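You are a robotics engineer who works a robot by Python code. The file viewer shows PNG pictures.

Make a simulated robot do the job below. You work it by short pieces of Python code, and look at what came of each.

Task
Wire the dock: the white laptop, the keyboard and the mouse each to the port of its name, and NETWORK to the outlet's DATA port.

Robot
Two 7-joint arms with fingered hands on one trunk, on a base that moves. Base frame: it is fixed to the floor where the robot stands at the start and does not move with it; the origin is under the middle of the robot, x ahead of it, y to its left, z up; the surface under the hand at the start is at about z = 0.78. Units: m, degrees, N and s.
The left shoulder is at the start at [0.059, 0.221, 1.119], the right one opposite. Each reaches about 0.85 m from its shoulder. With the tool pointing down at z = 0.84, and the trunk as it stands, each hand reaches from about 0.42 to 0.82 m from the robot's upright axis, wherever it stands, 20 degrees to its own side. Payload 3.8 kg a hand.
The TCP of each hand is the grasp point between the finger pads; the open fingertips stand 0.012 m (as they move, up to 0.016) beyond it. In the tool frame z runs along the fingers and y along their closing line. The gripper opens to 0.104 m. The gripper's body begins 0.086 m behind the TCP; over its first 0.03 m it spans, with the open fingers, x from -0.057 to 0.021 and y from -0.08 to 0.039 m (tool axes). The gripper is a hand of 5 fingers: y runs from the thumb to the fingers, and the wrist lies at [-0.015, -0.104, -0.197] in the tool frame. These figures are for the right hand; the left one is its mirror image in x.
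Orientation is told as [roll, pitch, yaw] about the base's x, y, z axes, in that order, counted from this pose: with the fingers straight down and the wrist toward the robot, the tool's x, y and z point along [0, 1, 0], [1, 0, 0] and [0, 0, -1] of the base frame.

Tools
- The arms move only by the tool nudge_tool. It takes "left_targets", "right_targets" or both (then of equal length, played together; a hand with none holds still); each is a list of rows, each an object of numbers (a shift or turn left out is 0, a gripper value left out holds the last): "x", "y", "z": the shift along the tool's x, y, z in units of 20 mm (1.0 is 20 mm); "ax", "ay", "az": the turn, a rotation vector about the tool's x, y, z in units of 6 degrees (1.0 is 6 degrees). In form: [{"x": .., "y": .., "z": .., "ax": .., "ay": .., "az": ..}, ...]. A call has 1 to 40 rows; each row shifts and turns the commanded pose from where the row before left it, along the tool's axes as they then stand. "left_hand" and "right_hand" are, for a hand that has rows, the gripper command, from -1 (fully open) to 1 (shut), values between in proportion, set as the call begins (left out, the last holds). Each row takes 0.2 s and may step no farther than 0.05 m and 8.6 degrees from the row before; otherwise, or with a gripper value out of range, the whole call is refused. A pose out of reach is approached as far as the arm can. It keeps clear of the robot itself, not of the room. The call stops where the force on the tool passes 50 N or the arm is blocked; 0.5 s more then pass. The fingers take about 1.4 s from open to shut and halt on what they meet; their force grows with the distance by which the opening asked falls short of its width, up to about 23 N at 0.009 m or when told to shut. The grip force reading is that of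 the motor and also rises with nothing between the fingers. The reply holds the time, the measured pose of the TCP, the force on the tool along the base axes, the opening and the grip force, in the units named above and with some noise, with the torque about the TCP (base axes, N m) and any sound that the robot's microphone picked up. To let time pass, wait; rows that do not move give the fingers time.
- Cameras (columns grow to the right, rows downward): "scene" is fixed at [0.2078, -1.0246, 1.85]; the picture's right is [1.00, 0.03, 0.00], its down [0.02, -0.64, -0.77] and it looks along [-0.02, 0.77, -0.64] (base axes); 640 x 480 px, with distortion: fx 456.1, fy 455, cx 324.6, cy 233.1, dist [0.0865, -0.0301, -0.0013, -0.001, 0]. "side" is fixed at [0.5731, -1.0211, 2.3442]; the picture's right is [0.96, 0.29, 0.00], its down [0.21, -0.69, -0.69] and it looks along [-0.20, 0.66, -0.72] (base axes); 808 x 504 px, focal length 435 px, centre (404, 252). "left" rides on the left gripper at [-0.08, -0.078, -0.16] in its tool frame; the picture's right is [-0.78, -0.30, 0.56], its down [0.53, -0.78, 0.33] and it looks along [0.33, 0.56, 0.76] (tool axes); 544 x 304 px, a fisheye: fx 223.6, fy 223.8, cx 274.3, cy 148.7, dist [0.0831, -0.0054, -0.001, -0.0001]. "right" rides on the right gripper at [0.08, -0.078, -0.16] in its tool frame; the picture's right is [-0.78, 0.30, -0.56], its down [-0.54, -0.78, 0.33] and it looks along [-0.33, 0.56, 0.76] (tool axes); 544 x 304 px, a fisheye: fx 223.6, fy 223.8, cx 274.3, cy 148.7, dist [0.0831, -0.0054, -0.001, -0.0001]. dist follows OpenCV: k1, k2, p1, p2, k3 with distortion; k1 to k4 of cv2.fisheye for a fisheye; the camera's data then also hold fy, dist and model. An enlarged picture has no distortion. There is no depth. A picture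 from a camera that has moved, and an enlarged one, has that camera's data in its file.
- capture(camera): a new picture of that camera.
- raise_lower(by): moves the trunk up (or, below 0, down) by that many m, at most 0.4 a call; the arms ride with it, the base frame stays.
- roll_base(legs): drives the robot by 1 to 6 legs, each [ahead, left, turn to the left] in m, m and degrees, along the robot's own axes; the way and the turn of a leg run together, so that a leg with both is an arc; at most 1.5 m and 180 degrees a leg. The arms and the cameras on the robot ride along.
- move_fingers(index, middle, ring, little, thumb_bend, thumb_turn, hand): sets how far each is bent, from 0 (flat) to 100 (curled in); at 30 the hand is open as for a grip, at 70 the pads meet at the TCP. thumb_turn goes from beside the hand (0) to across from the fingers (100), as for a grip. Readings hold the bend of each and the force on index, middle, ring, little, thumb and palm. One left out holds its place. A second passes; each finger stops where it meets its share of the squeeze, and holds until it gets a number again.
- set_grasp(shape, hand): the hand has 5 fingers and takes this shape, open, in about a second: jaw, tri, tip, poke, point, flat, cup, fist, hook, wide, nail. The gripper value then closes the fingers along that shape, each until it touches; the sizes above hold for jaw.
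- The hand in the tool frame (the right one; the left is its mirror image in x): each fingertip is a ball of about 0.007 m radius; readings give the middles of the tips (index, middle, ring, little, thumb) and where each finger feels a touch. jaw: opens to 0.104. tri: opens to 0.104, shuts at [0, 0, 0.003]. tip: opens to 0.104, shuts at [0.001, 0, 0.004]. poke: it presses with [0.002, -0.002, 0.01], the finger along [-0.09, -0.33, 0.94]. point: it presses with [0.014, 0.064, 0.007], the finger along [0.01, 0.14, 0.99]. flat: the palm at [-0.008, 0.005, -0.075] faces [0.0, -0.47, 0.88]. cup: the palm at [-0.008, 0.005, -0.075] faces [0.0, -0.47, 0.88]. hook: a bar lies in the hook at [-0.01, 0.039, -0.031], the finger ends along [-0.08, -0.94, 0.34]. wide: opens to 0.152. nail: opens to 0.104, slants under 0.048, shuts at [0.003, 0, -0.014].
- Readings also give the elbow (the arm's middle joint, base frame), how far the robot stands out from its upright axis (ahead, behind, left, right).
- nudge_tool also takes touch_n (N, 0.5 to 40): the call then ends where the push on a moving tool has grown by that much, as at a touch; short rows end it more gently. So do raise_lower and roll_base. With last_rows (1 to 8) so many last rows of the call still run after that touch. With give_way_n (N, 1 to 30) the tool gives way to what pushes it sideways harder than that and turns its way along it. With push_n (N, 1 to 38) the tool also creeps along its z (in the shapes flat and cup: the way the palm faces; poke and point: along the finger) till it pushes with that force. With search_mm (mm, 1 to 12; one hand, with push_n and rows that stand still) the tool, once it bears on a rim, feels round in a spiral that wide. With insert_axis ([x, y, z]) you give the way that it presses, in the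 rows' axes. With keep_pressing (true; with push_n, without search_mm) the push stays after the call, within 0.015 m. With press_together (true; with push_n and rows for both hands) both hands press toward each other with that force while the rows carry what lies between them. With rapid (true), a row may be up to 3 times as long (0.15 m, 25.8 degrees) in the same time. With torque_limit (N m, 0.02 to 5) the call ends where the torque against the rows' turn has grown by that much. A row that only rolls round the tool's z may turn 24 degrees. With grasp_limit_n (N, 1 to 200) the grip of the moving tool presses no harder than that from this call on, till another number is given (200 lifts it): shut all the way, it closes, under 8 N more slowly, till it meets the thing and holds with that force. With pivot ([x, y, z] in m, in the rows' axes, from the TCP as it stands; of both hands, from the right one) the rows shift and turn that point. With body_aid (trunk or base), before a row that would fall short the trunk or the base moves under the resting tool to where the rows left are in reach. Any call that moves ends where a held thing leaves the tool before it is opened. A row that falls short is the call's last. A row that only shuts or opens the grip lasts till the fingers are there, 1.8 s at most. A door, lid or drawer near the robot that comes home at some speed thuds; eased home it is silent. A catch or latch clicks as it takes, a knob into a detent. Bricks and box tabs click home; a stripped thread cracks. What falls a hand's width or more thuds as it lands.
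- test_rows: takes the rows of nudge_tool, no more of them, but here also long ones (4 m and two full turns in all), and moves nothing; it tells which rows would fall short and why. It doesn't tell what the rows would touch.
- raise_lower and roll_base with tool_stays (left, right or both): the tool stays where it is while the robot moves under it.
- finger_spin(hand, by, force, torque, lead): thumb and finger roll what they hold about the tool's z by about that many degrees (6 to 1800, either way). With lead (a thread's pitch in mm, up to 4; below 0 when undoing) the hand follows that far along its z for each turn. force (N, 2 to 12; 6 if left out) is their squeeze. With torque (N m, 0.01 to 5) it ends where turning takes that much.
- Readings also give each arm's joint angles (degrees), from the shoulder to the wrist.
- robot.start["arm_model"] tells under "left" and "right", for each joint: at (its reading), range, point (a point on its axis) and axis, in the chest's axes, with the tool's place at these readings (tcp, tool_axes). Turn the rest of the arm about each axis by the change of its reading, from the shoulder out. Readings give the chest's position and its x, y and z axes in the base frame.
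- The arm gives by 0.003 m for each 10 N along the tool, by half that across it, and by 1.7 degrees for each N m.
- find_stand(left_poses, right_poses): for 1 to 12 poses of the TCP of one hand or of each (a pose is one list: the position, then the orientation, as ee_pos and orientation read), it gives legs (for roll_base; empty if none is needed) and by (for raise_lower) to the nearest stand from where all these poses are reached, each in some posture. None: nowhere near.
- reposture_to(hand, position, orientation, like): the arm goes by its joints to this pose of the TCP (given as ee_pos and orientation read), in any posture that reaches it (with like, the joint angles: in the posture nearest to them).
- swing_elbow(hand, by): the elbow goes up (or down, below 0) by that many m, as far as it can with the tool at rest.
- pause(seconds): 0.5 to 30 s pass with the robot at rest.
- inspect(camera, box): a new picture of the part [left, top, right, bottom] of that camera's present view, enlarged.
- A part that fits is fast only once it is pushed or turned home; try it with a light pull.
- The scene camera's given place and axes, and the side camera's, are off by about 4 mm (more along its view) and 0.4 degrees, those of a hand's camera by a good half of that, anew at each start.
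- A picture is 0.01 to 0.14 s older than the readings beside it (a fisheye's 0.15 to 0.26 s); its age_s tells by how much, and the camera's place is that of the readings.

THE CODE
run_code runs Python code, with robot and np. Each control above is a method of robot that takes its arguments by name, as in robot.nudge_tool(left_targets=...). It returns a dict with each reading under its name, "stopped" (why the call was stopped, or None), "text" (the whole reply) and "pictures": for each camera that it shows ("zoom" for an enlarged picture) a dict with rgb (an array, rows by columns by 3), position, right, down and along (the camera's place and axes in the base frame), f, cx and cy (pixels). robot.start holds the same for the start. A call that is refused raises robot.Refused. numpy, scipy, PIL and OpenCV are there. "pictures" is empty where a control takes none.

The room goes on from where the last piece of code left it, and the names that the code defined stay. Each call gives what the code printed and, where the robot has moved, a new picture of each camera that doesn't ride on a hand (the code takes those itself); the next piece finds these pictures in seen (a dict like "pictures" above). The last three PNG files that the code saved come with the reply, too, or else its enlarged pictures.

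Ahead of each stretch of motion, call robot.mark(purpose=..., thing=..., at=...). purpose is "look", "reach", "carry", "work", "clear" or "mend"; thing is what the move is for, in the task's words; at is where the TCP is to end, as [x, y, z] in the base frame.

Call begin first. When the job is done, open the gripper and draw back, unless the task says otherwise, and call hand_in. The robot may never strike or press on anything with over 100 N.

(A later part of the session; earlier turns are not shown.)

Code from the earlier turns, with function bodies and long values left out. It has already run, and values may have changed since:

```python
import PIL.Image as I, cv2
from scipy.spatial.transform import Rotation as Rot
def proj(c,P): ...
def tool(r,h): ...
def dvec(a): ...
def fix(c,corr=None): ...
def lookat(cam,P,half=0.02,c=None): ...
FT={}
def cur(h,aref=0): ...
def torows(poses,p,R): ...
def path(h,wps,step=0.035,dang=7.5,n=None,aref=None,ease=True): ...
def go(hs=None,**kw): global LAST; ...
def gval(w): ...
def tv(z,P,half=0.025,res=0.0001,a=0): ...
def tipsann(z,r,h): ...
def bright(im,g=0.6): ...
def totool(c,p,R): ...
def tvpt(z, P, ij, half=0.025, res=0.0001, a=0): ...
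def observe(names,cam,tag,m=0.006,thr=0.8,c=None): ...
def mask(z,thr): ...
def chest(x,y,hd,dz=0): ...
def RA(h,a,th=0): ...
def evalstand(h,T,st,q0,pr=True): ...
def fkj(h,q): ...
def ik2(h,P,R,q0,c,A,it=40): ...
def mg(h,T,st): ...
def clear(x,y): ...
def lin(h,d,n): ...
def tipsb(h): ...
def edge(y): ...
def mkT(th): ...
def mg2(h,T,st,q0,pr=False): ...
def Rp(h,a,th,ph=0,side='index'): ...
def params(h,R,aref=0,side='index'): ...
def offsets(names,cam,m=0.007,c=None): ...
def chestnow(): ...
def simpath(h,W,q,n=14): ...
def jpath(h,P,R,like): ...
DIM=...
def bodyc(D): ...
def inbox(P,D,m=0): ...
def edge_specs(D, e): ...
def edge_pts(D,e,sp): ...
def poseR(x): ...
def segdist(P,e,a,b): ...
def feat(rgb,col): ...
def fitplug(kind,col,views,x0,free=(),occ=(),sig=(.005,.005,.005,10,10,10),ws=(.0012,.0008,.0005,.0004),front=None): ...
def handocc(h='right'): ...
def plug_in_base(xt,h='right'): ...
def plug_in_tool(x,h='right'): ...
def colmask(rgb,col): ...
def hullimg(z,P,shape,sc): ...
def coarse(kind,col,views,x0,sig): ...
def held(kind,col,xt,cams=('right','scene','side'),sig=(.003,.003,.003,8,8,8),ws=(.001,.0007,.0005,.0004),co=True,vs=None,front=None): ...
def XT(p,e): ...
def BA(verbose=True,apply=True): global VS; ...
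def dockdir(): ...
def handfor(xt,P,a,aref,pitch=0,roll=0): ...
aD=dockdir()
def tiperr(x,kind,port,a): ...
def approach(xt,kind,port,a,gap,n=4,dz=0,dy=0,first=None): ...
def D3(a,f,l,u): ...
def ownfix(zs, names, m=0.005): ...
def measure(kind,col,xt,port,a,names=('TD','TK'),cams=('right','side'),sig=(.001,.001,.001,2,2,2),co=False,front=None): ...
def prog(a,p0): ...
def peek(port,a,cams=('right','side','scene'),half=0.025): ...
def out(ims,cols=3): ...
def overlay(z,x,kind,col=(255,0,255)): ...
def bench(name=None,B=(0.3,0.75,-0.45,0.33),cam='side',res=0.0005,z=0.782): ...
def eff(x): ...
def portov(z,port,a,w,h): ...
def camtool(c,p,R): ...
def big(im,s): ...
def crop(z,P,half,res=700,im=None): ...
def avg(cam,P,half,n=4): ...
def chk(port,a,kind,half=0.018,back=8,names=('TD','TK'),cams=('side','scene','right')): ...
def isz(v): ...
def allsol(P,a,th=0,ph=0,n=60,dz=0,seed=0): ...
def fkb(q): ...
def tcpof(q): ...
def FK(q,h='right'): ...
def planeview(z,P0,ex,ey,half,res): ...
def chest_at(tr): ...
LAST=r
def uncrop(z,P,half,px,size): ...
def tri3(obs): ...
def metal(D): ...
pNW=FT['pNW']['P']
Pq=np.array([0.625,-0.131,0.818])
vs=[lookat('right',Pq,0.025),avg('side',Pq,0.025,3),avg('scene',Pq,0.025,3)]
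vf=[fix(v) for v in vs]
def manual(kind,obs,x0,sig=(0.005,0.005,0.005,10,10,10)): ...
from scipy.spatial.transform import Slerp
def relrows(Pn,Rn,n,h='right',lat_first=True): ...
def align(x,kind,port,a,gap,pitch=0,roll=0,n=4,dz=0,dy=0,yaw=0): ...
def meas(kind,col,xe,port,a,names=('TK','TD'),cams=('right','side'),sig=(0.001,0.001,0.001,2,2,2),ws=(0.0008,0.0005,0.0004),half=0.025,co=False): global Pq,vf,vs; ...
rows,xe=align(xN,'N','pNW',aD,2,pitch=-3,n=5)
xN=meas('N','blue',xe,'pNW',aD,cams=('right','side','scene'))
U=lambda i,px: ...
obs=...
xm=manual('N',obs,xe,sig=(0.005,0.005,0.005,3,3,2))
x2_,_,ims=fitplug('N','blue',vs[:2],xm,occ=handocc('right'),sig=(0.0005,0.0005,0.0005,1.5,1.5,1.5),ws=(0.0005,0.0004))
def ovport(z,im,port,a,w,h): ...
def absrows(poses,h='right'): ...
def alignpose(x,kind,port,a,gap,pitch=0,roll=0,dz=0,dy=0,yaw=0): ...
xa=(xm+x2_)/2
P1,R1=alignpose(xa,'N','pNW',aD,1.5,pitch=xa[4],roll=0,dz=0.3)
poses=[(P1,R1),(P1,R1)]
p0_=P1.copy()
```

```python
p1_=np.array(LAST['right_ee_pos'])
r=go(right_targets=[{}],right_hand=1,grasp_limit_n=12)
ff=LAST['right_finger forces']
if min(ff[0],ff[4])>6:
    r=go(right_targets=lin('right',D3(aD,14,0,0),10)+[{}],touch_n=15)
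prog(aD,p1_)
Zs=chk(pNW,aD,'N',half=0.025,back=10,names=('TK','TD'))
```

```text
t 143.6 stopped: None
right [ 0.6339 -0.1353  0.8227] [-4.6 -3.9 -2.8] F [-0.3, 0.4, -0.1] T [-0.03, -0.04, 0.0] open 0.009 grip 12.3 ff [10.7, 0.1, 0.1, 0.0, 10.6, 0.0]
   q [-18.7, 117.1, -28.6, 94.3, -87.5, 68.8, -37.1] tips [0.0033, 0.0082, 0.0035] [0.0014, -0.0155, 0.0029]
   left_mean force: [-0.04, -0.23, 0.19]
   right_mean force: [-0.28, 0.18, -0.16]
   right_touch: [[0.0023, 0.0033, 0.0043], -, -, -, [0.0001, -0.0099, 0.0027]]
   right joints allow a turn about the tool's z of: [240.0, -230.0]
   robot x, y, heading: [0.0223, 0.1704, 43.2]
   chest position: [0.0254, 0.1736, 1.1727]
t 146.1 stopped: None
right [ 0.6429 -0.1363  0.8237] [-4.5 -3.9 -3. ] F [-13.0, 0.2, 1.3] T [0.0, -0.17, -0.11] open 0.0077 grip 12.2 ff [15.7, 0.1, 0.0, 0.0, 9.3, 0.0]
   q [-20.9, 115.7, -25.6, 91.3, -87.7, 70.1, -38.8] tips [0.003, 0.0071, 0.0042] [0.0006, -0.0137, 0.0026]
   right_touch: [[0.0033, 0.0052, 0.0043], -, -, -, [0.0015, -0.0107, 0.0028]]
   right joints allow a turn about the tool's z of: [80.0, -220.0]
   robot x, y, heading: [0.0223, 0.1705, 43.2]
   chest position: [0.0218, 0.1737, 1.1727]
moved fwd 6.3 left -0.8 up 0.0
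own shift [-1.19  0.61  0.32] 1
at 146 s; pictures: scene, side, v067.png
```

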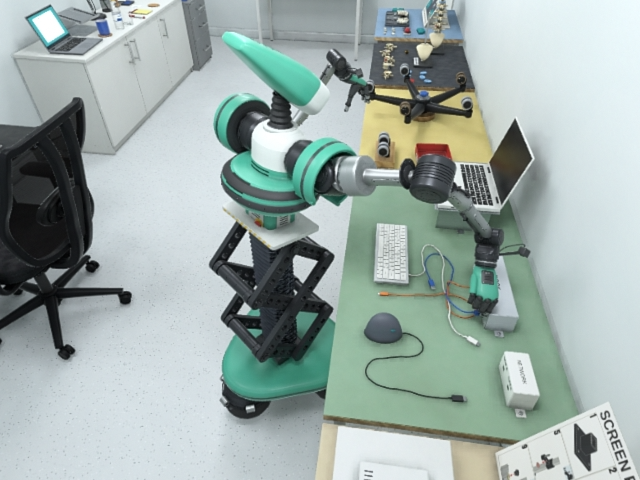

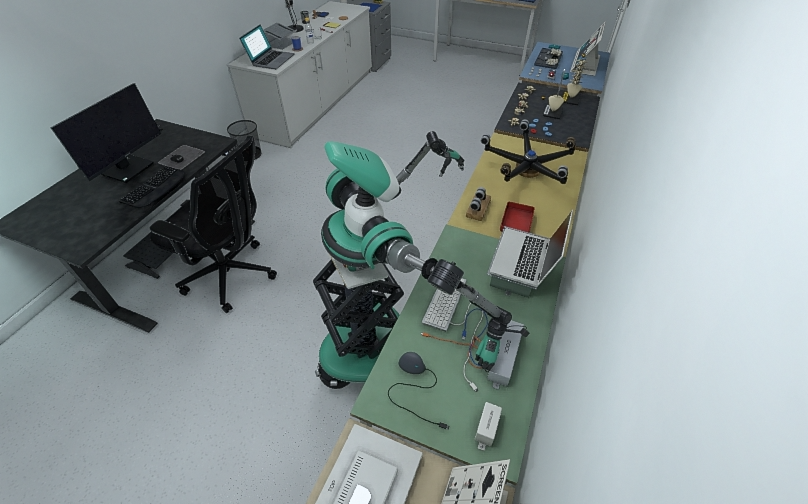

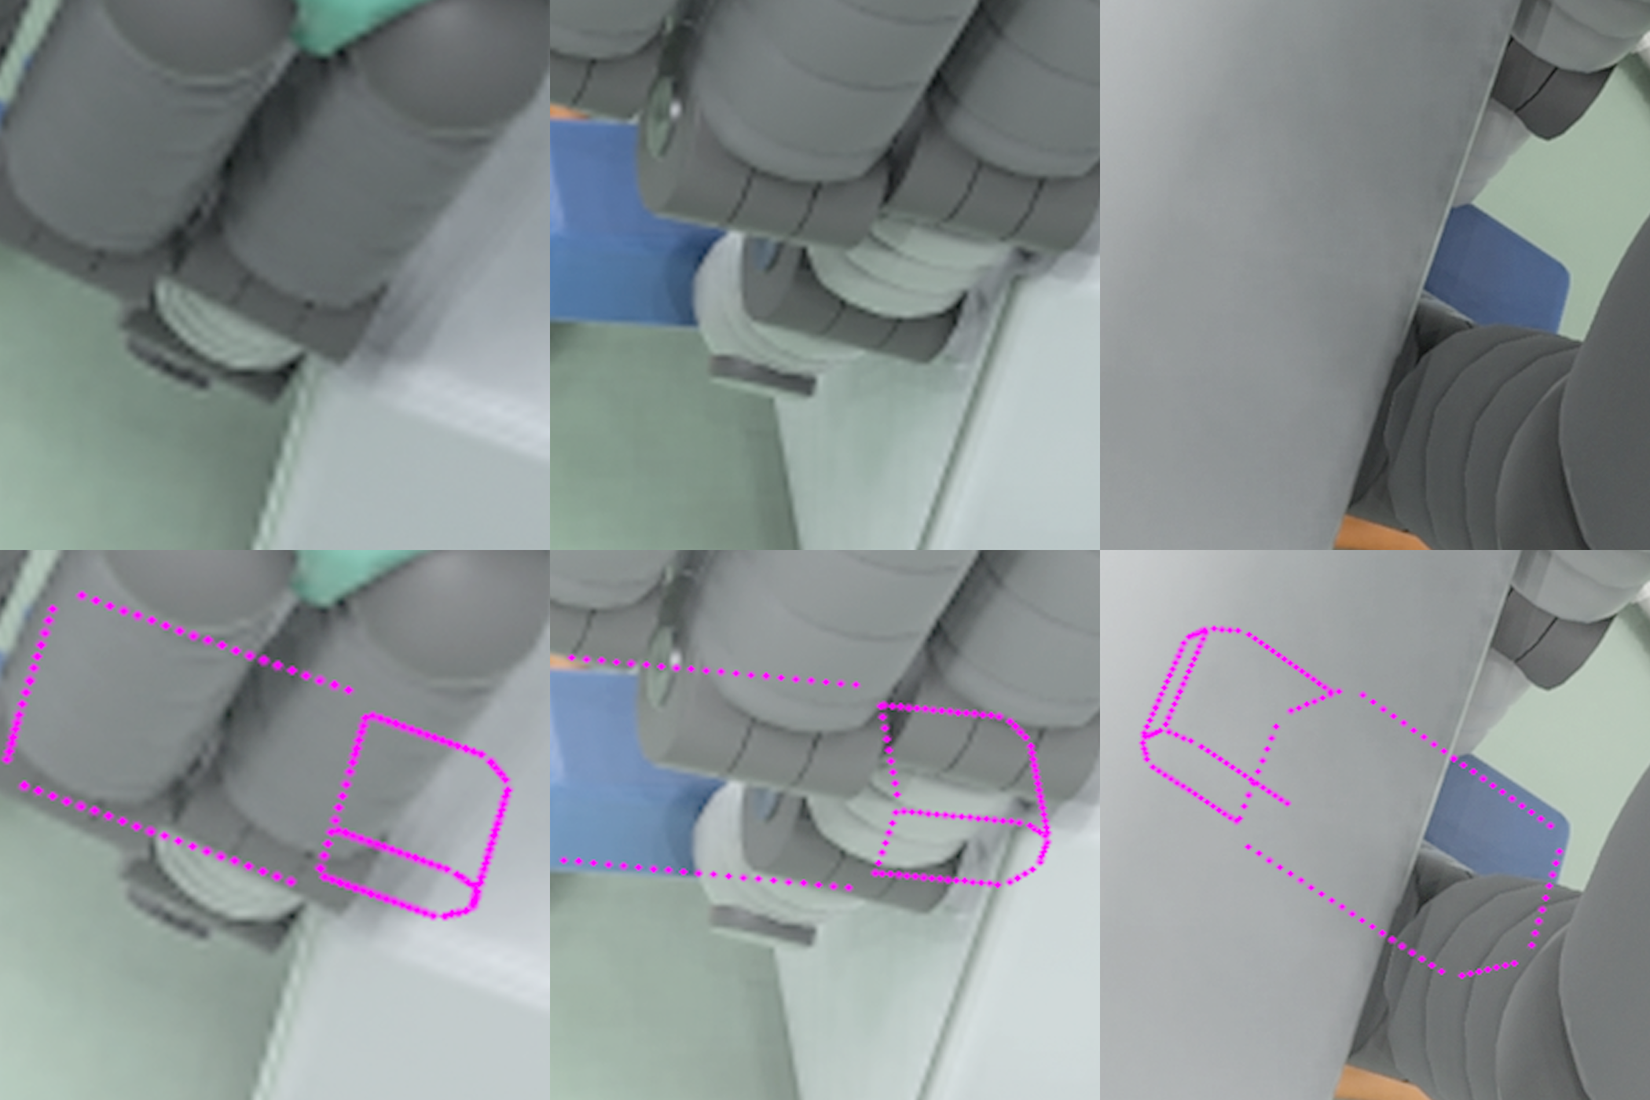

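```python
r=go(right_targets=lin('right',D3(aD,-7.5,0,0),2))
c0=cur('right',355)
Tg=pNW+D3(aD,-40,-2.0,0); Tg[2]=0.8218
robot.mark(purpose="mend",thing="network lead's plug at the dock: shift the grip to its boot",at=list(np.round(Tg,4)))
r=go(right_targets=[{}]+path('right',[[Tg[0],Tg[1],Tg[2],aD+360,6,-1.5]],aref=355,n=4)+[{}],right_hand=gval(0.021),grasp_limit_n=5)
print(tipsb('right'))
Zs=chk(pNW,aD,'N',half=0.035,back=22,names=('TK','TD'))
```

```text
t 146.8 stopped: None
right [ 0.6426 -0.134   0.8239] [-4.2 -3.7 -3. ] F [-1.9, 0.1, 1.7] T [-0.01, -0.03, -0.05] open 0.0077 grip 11.8 ff [11.0, 0.1, 0.1, 0.0, 9.9, 0.0]
   q [-19.7, 116.4, -27.1, 92.7, -87.9, 69.3, -38.0] tips [0.003, 0.0071, 0.0042] [0.0015, -0.0139, 0.0012]
   right_touch: [[0.0029, 0.0052, 0.0039], -, -, -, [0.0018, -0.0099, 0.0024]]
   right joints allow a turn about the tool's z of: [90.0, -220.0]
   robot x, y, heading: [0.0226, 0.1704, 43.2]
   chest position: [0.0247, 0.1739, 1.1729]
t 149.2 stopped: None
right [ 0.6127 -0.1334  0.8218] [-6.1  5.6 -1.5] F [-0.1, -0.8, 1.4] T [0.03, -0.02, 0.01] open 0.0232 grip 0.1 ff [0.0, 0.0, 0.0, 0.1, 0.0, 0.1]
   q [-13.4, 122.5, -37.9, 106.6, -94.8, 59.2, -19.4] tips [-0.0005, 0.0176, 0.0035] [0.0001, -0.0186, 0.0032]
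   right joints allow a turn about the tool's z of: [230.0, -60.0]
   robot x, y, heading: [0.0224, 0.1704, 43.2]
   chest position: [0.0248, 0.174, 1.1729]
[[ 0.6107 -0.151   0.8187]
 [ 0.6151 -0.115   0.8181]]
own shift [-0.31  0.5   0.12] 2
at 149 s; pictures: scene, side, v068.png
```

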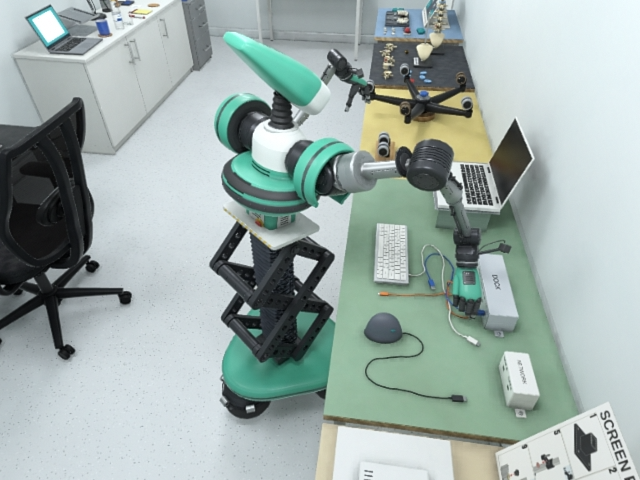

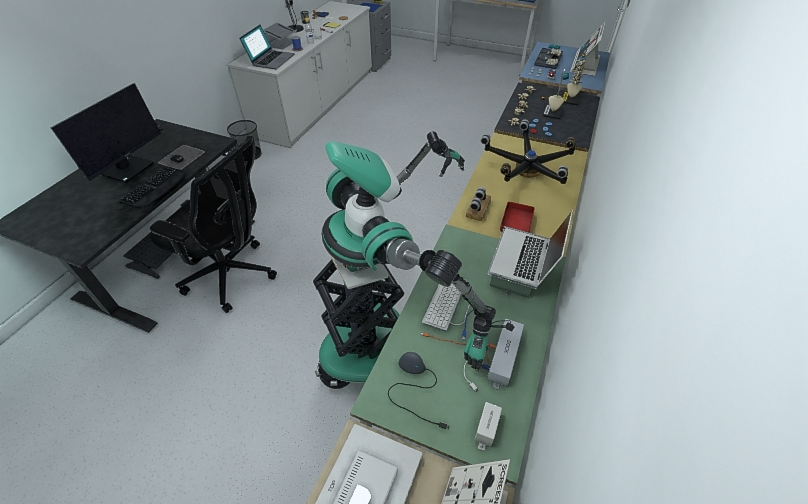

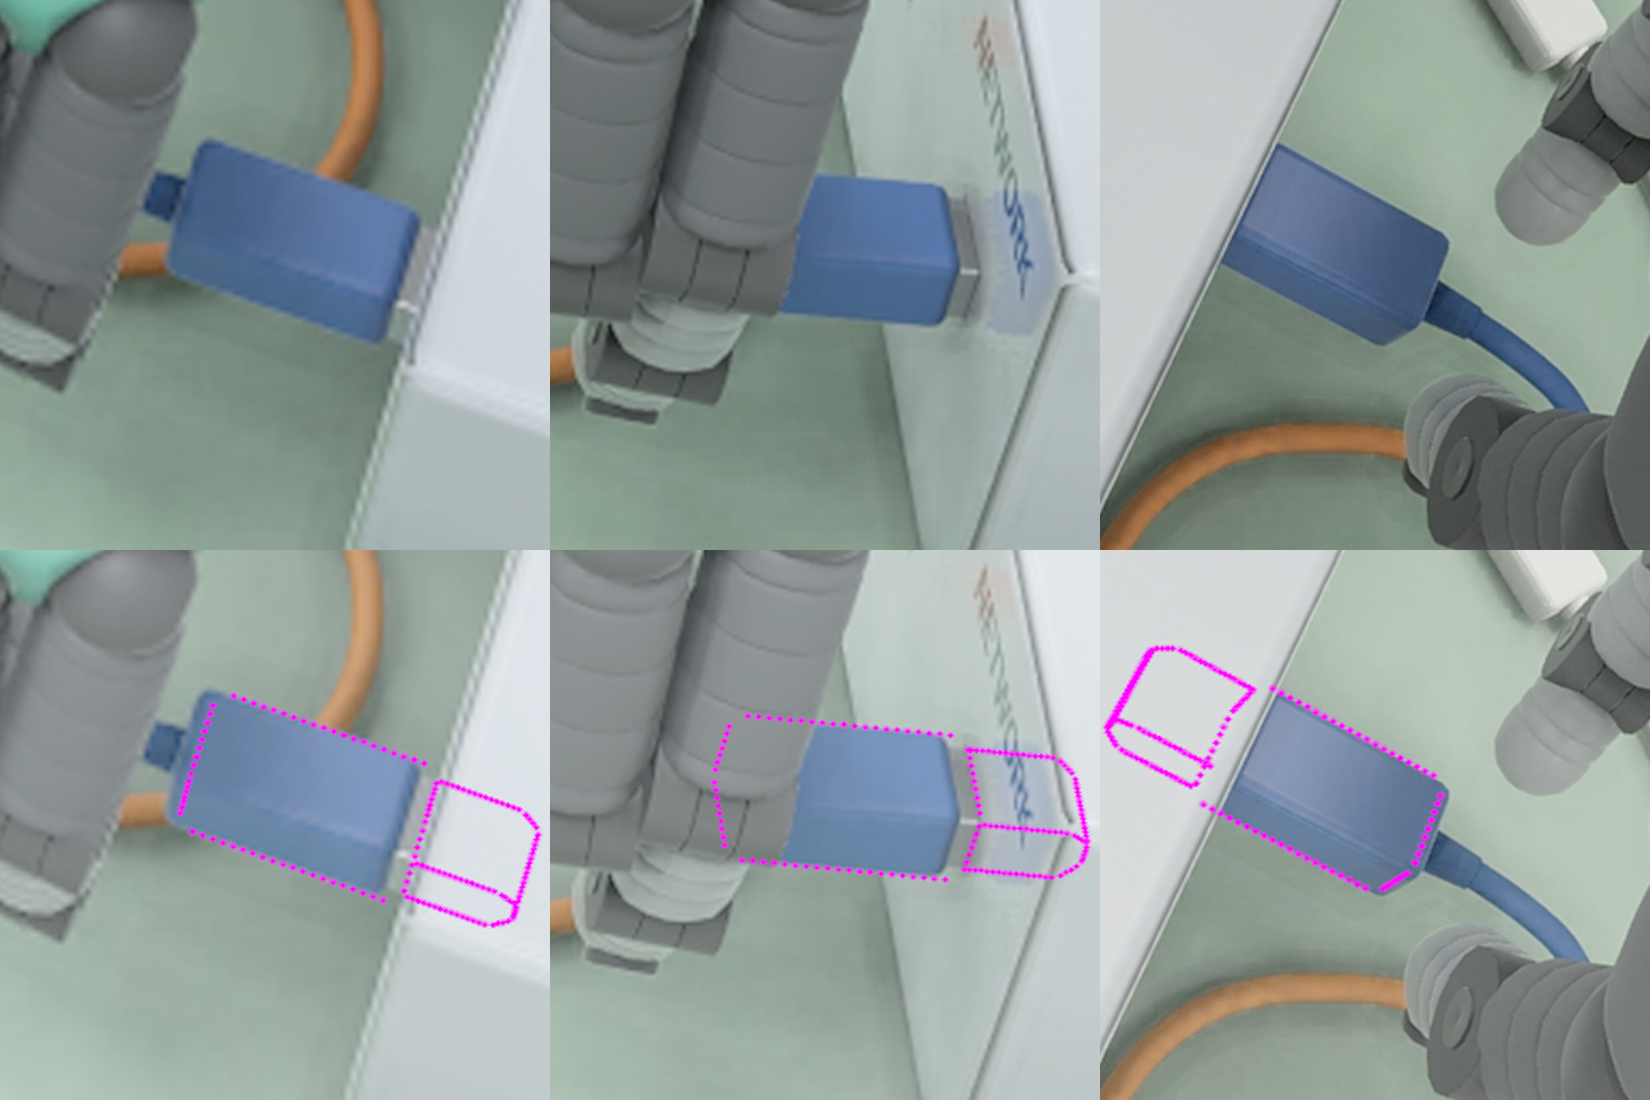

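```python
robot.mark(purpose="work",thing="network lead's plug: press home in the dock's NETWORK port",at=[0.62,-0.134,0.8218])
r=go(right_targets=[{}],right_hand=1,grasp_limit_n=6)
p1_=np.array(LAST['right_ee_pos'])
r=go(right_targets=lin('right',D3(aD,4,0,0),1)+lin('right',D3(aD,16,0,0),8)+[{}],touch_n=21)
prog(aD,p1_)
Zs=chk(pNW,aD,'N',half=0.035,back=22,names=None,cams=('side','scene'))
```

```text
t 150.7 stopped: None
right [ 0.6128 -0.1332  0.8221] [-6.   5.6 -1.5] F [1.3, 0.0, 0.8] T [0.01, -0.03, -0.01] open 0.0 grip 2.9 ff [0.4, 0.0, 0.1, 0.0, 1.2, 0.0]
   q [-13.4, 122.5, -37.9, 106.6, -94.7, 59.2, -19.4] tips [0.001, 0.007, 0.0049] [0.0007, -0.008, 0.0042]
   left_mean force: [0.02, 0.26, -0.04]
   right_mean force: [-0.08, 0.3, 0.38]
   right_touch: [[0.0039, 0.0008, 0.0062], -, -, -, [0.0045, -0.0032, 0.0059]]
   right joints allow a turn about the tool's z of: [230.0, -60.0]
   robot x, y, heading: [0.0223, 0.1704, 43.2]
   chest position: [0.0247, 0.1741, 1.1729]
t 153.3 stopped: stopped in row 10 (right hand): the force on the tool changed by as much as was asked; the commanded pose now lies on the row's line, as far along as the tool got
right [ 0.6214 -0.1339  0.8214] [-6.3  4.6 -1.5] F [-6.5, 2.1, 3.9] T [0.04, 0.0, -0.06] open 0.0 grip 5.9 ff [8.6, 0.0, 0.0, 0.0, 5.1, 0.0]
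   q [-14.4, 120.8, -36.1, 103.6, -93.4, 60.9, -22.3] tips [0.0004, 0.0055, 0.0043] [-0.0053, -0.0072, 0.0029]
   right_touch: [[0.0032, 0.0025, 0.0052], -, -, -, [-0.0024, -0.0032, 0.0051]]
   right joints allow a turn about the tool's z of: [240.0, -70.0]
   robot x, y, heading: [0.0226, 0.1704, 43.2]
   chest position: [0.0236, 0.1744, 1.1717]
   stopped in row 10 (right hand): the force on the tool changed by as much as was asked; the commanded pose now lies on the row's line, as far along as the tool got
moved fwd 8.6 left 0.2 up -0.7
at 153 s; pictures: scene, side, v069.png
```

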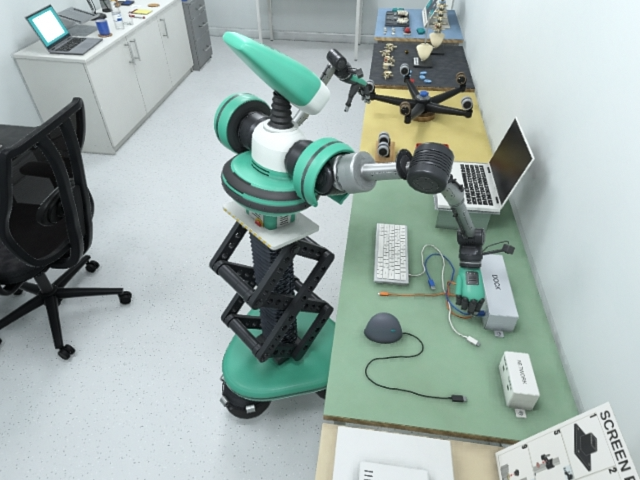

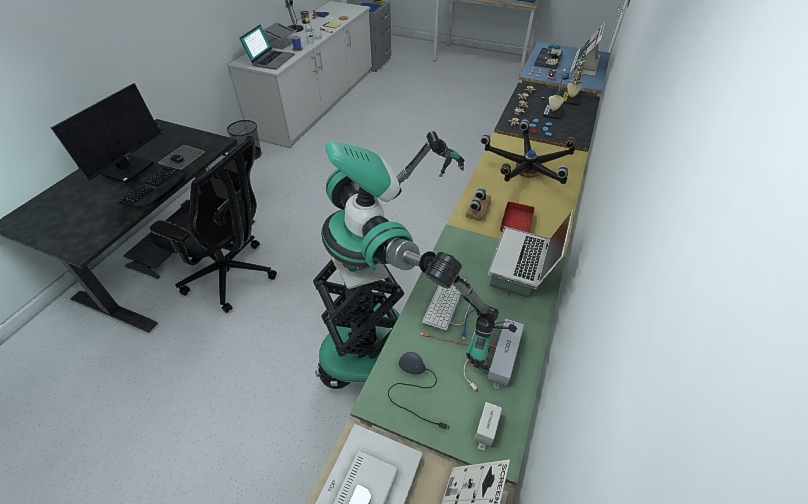

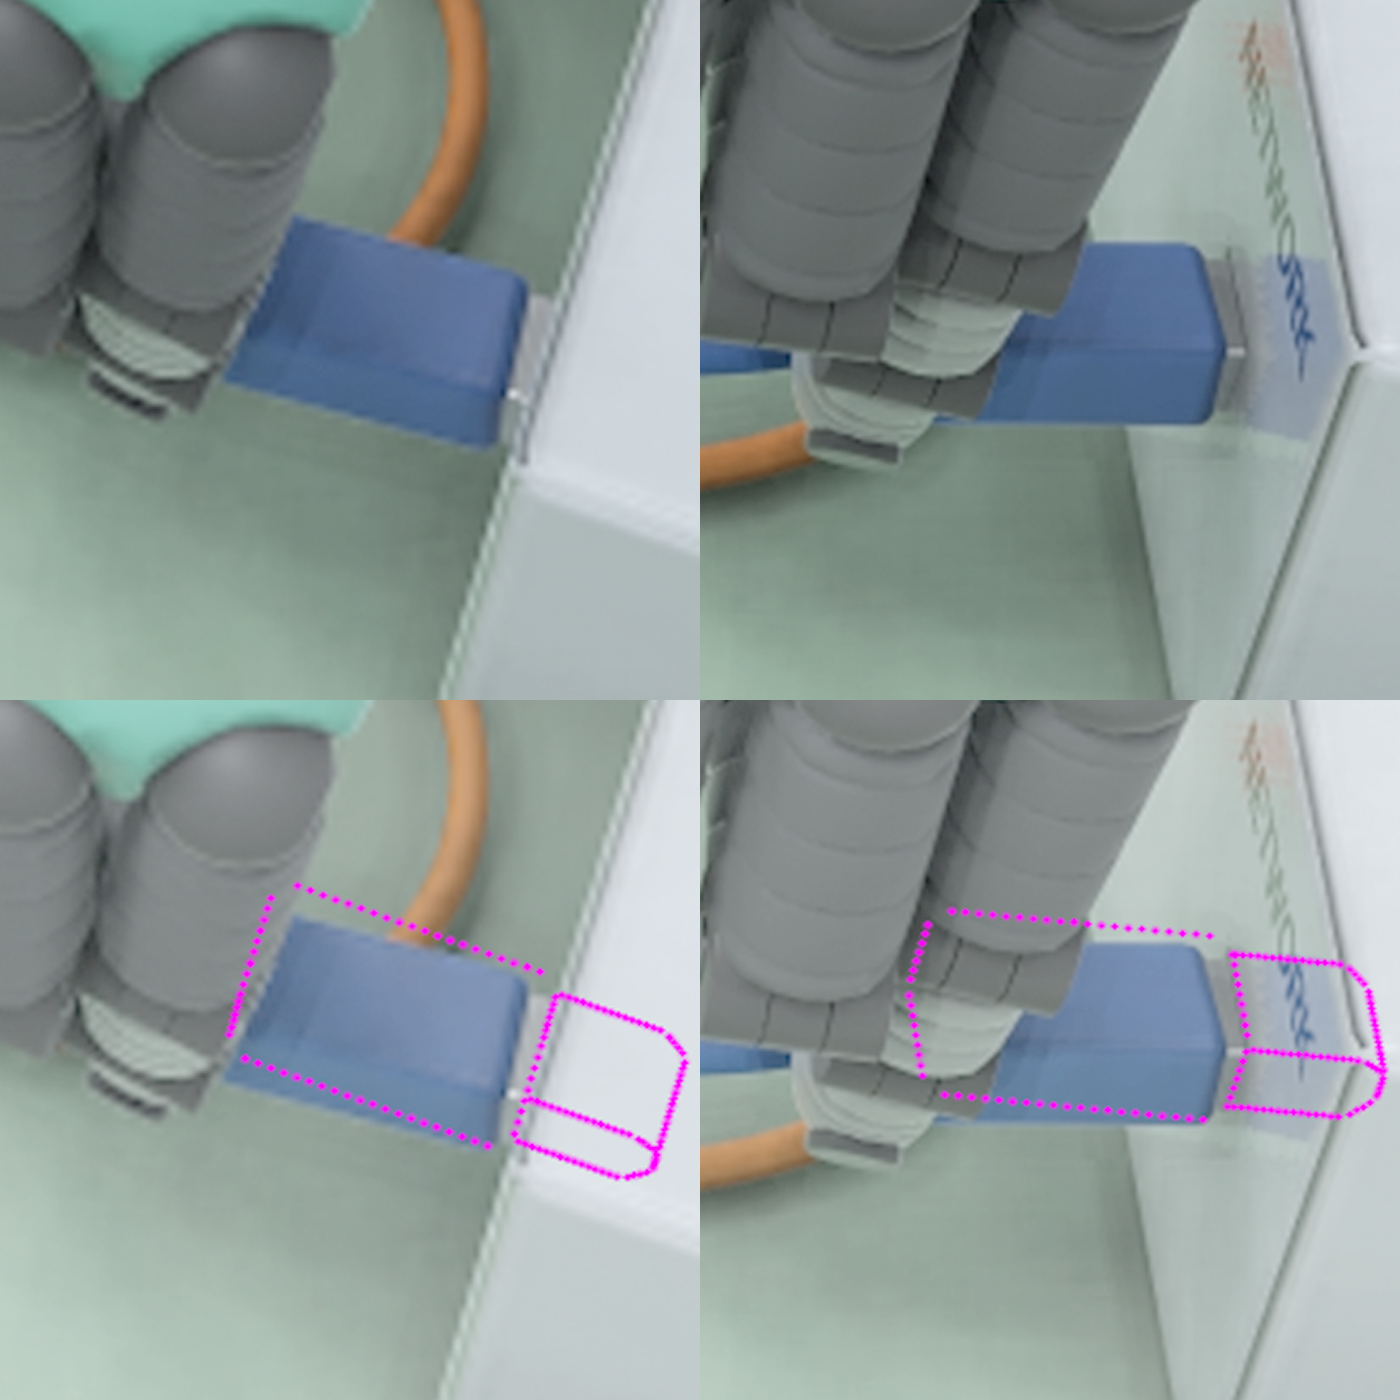

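```python
xe=np.r_[pNW+D3(aD,-2.2,0,-0.5),aD+2,-3,0]
Pq=xe[:3]+D3(aD,-14,0,0); vs=[lookat('right',Pq,0.025),Zs['side'],Zs['scene']]
ownfix([vs[0]],('TK','TD')); vf=[fix(v) for v in vs]
x,_,ims=fitplug('N','blue',vs,xe,occ=handocc('right'),sig=(0.001,0.001,0.001,4,4,4),ws=(0.0015,0.001,0.0006,0.0004))
tiperr(x,'N','pNW',aD)
rear=x[:3]-poseR(x)[:,0]*0.0276; d=rear-pNW; print('rear',d@dvec(aD)*1000,d@dvec(aD+90)*1000,d[2]*1000)
for t in tipsb('right'):
    d=t-pNW; print('tip',np.round([d@dvec(aD)*1000,d@dvec(aD+90)*1000,d[2]*1000],1))
out([bright(crop(vf[i],Pq,0.028,im=overlay(vs[i],x,'N'))) for i in range(3)]+[bright(crop(vf[i],Pq,0.028)) for i in range(3)],3)
```

```text
own shift [-0.14  0.55 -0.03] 1
plug [ 0.653  -0.1345  0.8181] yaw,pitch,roll [-2.2 -2.3 -1.7] sd [0.13 0.08 0.12] [0.3 0.6 1. ] n [39, 35, 27] med 0.2 {}
tip: along 11.65  left -0.00  up 0.65 | yaw 3.6 pitch(down+) -2.3 roll -1.7
rear -28.831845524803843 -2.5593540563898354 -1.0054097686519325
tip [-32.1  -9.1  -0.7]
tip [-37.8   3.7  -0.1]
at 153 s; pictures: v070.png
```

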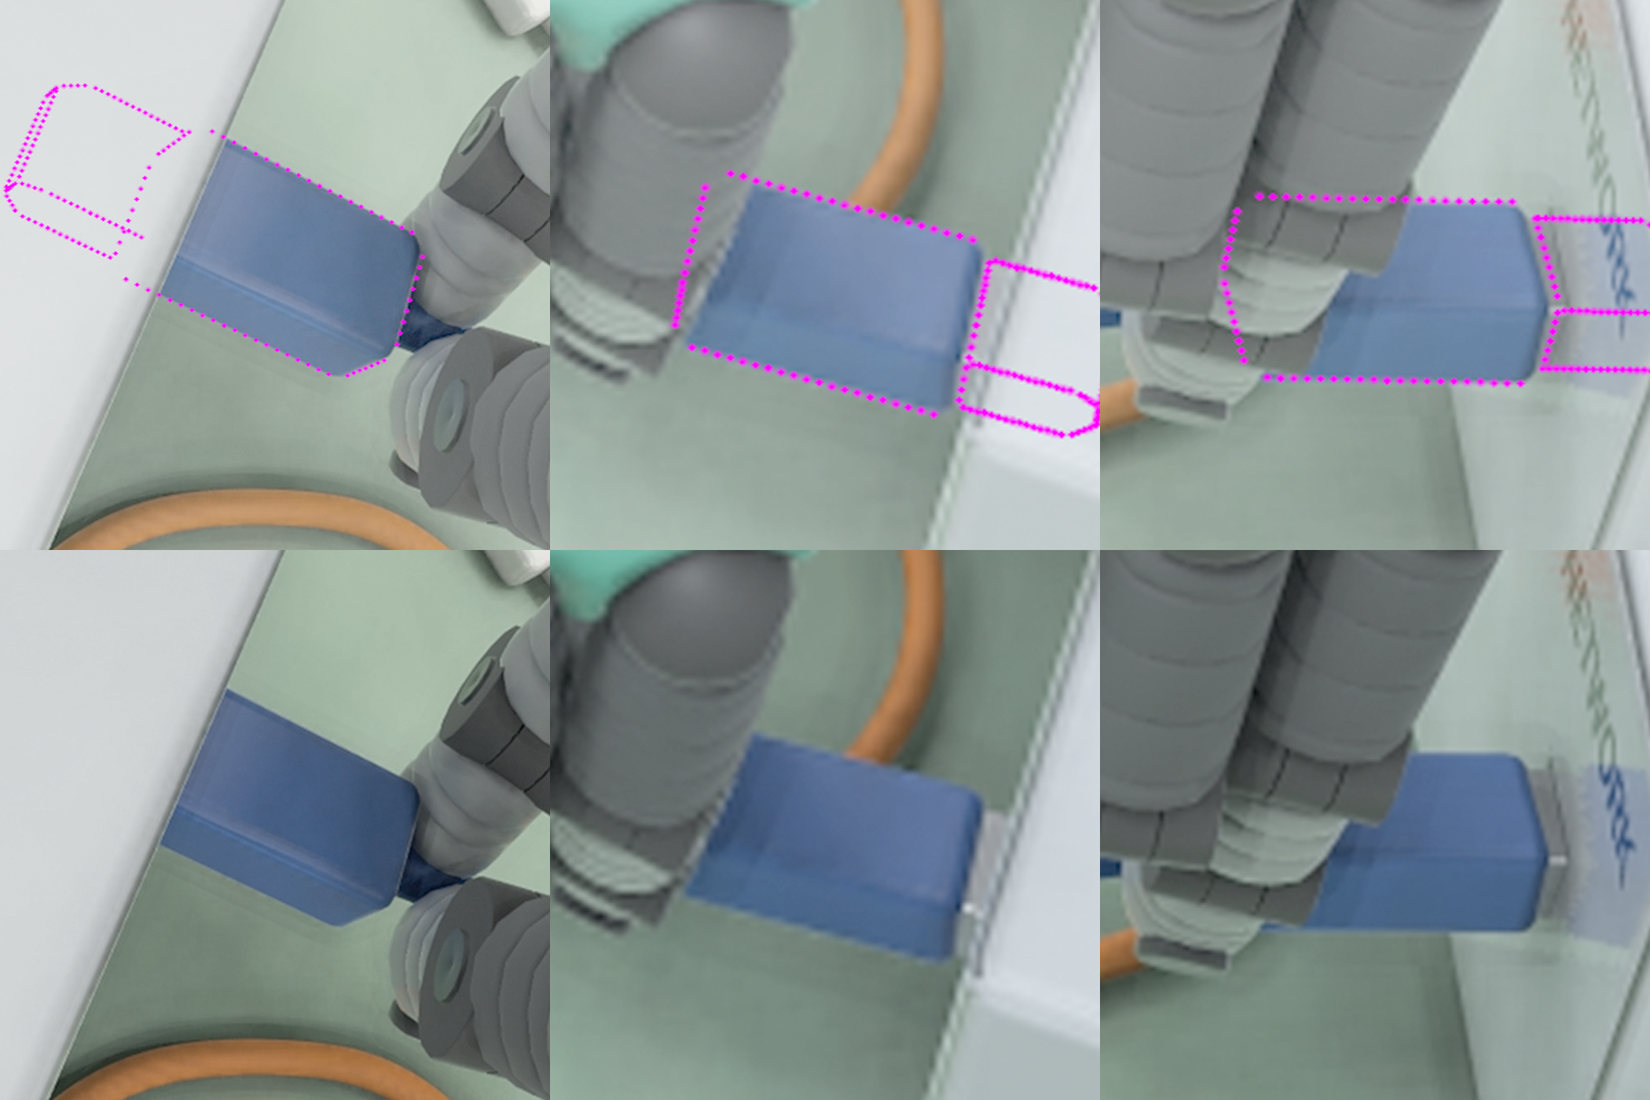

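```python
r=go(right_targets=lin('right',D3(aD,-1.5,3.0,2.0),2)+[{},{}])
p1_=np.array(LAST['right_ee_pos'])
r=go(right_targets=lin('right',D3(aD,13,0,0.8),8)+[{}],touch_n=21)
prog(aD,p1_)
Zs=chk(pNW,aD,'N',half=0.03,back=15,names=None,cams=('side','scene'))
```

```text
t 154.2 stopped: None
right [ 0.618  -0.1317  0.8211] [-6.5  4.6 -1.6] F [-4.5, -2.1, 1.7] T [-0.02, 0.0, -0.03] open 0.0 grip 6.3 ff [8.7, 0.0, 0.1, 0.0, 3.4, 0.0]
   q [-14.4, 121.0, -35.9, 104.0, -93.4, 61.2, -21.9] tips [0.0011, 0.007, 0.0044] [-0.0052, -0.0078, 0.0028]
   left_mean force: [0.57, 0.42, -0.05]
   right_mean force: [-4.02, -1.58, 2.24]
   right_touch: [[0.0028, 0.0034, 0.0047], -, -, -, [-0.0015, -0.0018, 0.0052]]
   right joints allow a turn about the tool's z of: [240.0, -70.0]
   robot x, y, heading: [0.0224, 0.1704, 43.2]
   chest position: [0.0234, 0.1738, 1.1721]
t 156.2 stopped: None
right [ 0.6239 -0.1338  0.8222] [-6.8  4.  -1.6] F [-20.2, 1.8, 1.9] T [0.01, 0.09, -0.08] open 0.0 grip 6.6 ff [17.8, 0.0, 0.0, 0.0, 4.5, 0.0]
   q [-15.1, 120.0, -34.5, 101.9, -92.3, 62.4, -24.0] tips [0.0011, 0.0064, 0.0042] [-0.0052, -0.0078, 0.0036]
   right_touch: [[0.0047, 0.0065, 0.005], -, -, -, [-0.0025, -0.001, 0.0046]]
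   right joints allow a turn about the tool's z of: [240.0, -70.0]
   robot x, y, heading: [0.0222, 0.1705, 43.2]
   chest position: [0.0222, 0.1733, 1.1729]
   heard: snap
moved fwd 6.1 left -1.5 up 1.1
at 156 s; pictures: scene, side, v071.png
```

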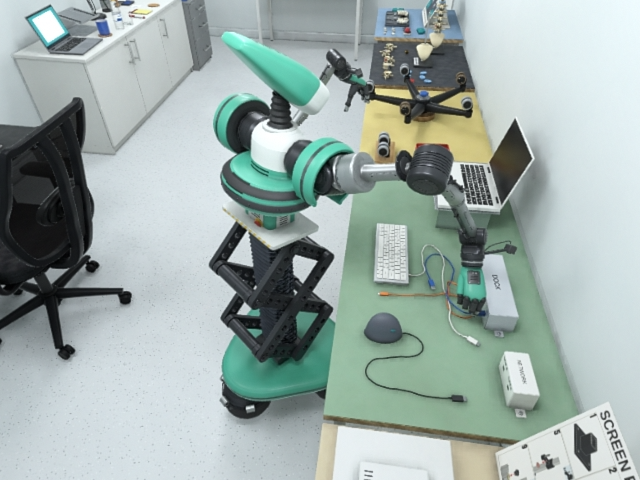

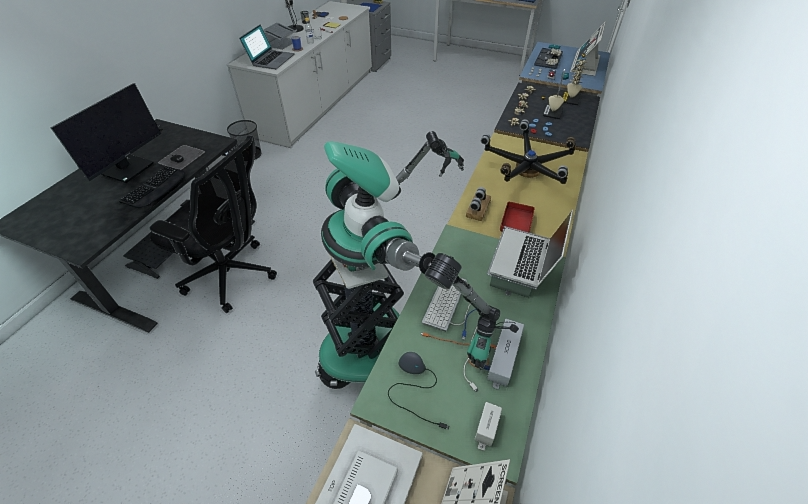

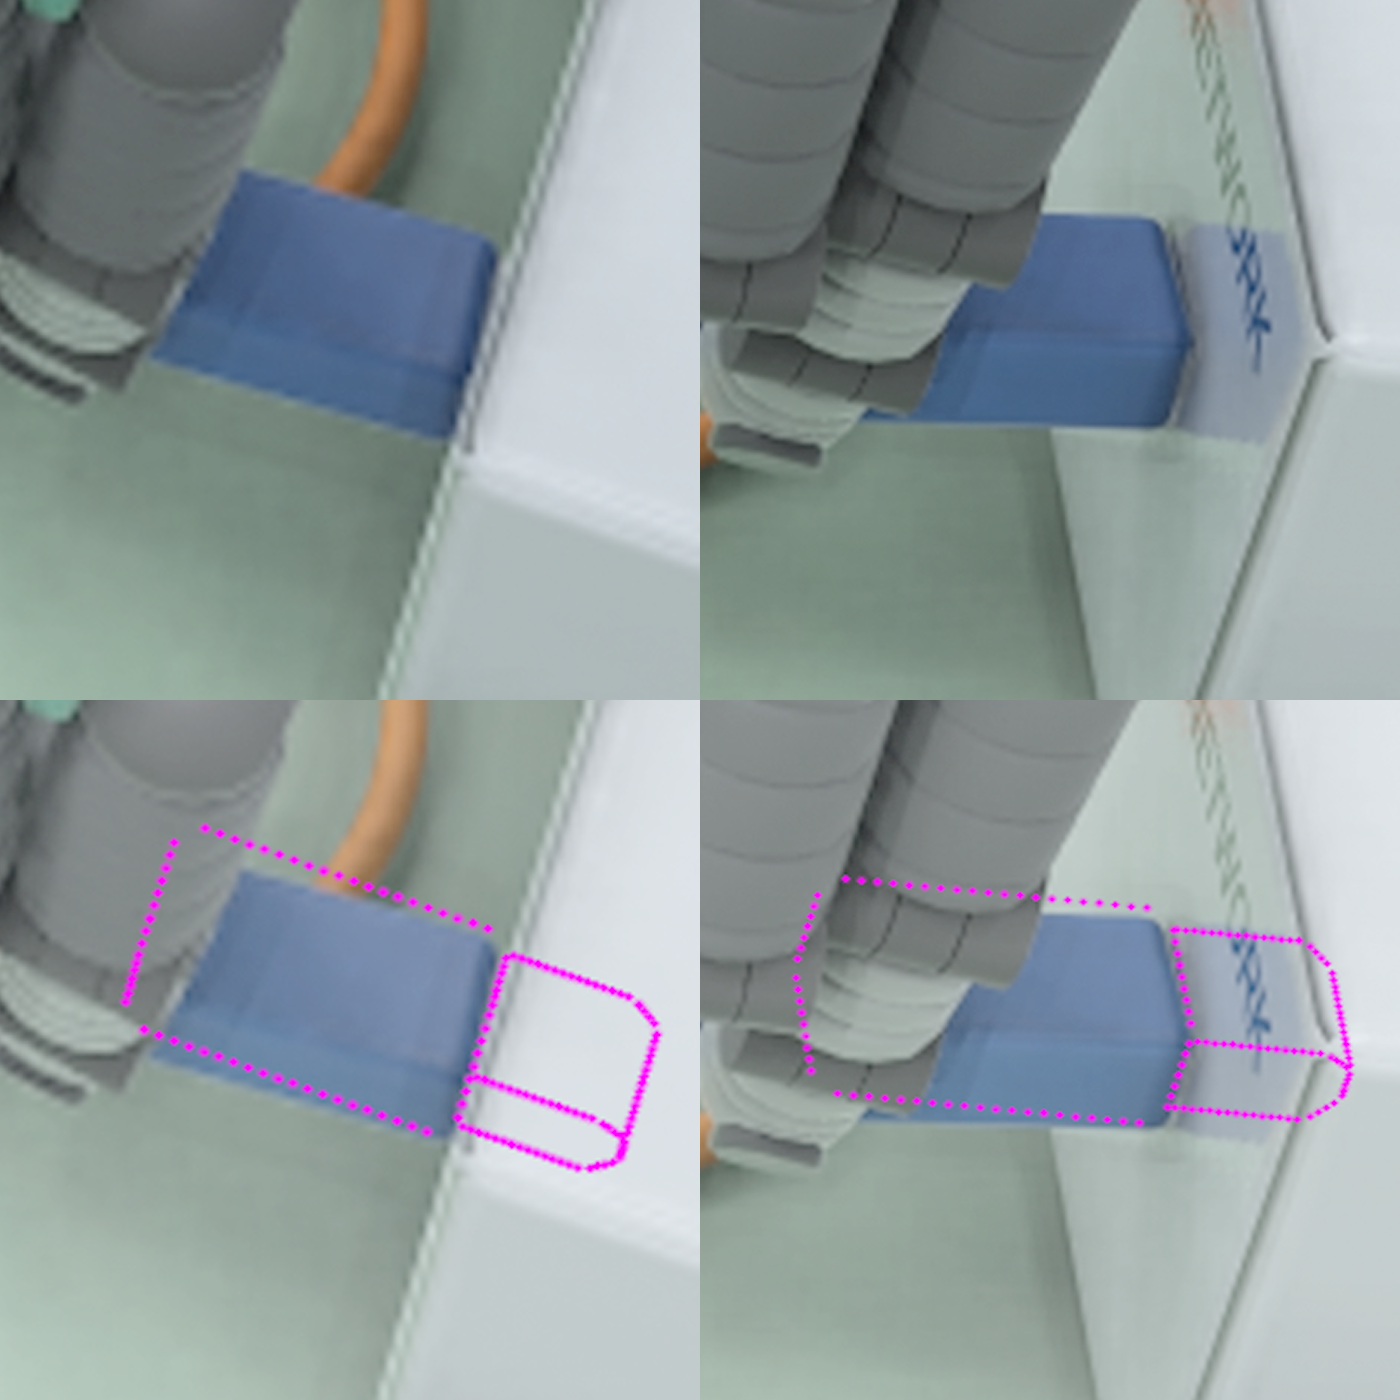

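```python
robot.mark(purpose="work",thing="network lead's plug in the dock: light pull",at=[0.614,-0.132,0.822])
r=go(right_targets=lin('right',D3(aD,-17,-1.5,-1),4)+[{},{}])
prog(aD,p1_)
PB2=np.array([0.53,0.003,0.786])
vs2=[lookat('side',PB2,0.03),lookat('scene',PB2,0.03)]
x2,_,ims=fitplug('N','blue',vs2,np.r_[0.5293,-0.003,0.7857,-97,0,0],sig=(0.005,0.005,0.0004,10,1,1),ws=(0.002,0.0012,0.0008,0.0005))
zs_=lookat('scene',pNW,0.03)
out([bright(i) for i in ims]+[bright(crop(fix(zs_),pNW+D3(aD,-15,0,0),0.03)),bench(B=(0.33,0.70,-0.25,0.28),res=0.0006)],2)
```

```text
t 157.9 stopped: None
right [ 0.6184 -0.1326  0.8221] [-6.3  4.9 -1.5] F [3.3, -0.8, 1.1] T [0.02, -0.03, -0.05] open 0.0 grip 5.9 ff [5.0, 0.0, 0.0, 0.1, 2.7, 0.1]
   q [-13.9, 121.3, -36.5, 104.7, -93.7, 60.7, -21.3] tips [0.0032, 0.0058, 0.0051] [-0.0032, -0.0082, 0.0034]
   left_mean force: [-0.02, -0.43, -0.03]
   right_mean force: [2.25, -0.06, 1.68]
   right_touch: [[0.0032, 0.0015, 0.005], -, -, -, [0.0011, -0.0031, 0.005]]
   right joints allow a turn about the tool's z of: [240.0, -70.0]
   robot x, y, heading: [0.0224, 0.1705, 43.2]
   chest position: [0.0252, 0.173, 1.172]
moved fwd 0.5 left -0.9 up 1.0
plug [ 0.5302 -0.0033  0.7861] yaw,pitch,roll [-85.1   0.   -0.1] sd [0.05 0.16 0.16] [0.2 0.4 0.5] n [109, 104] med 0.16 {}
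at 158 s; pictures: scene, side, v072.png
```

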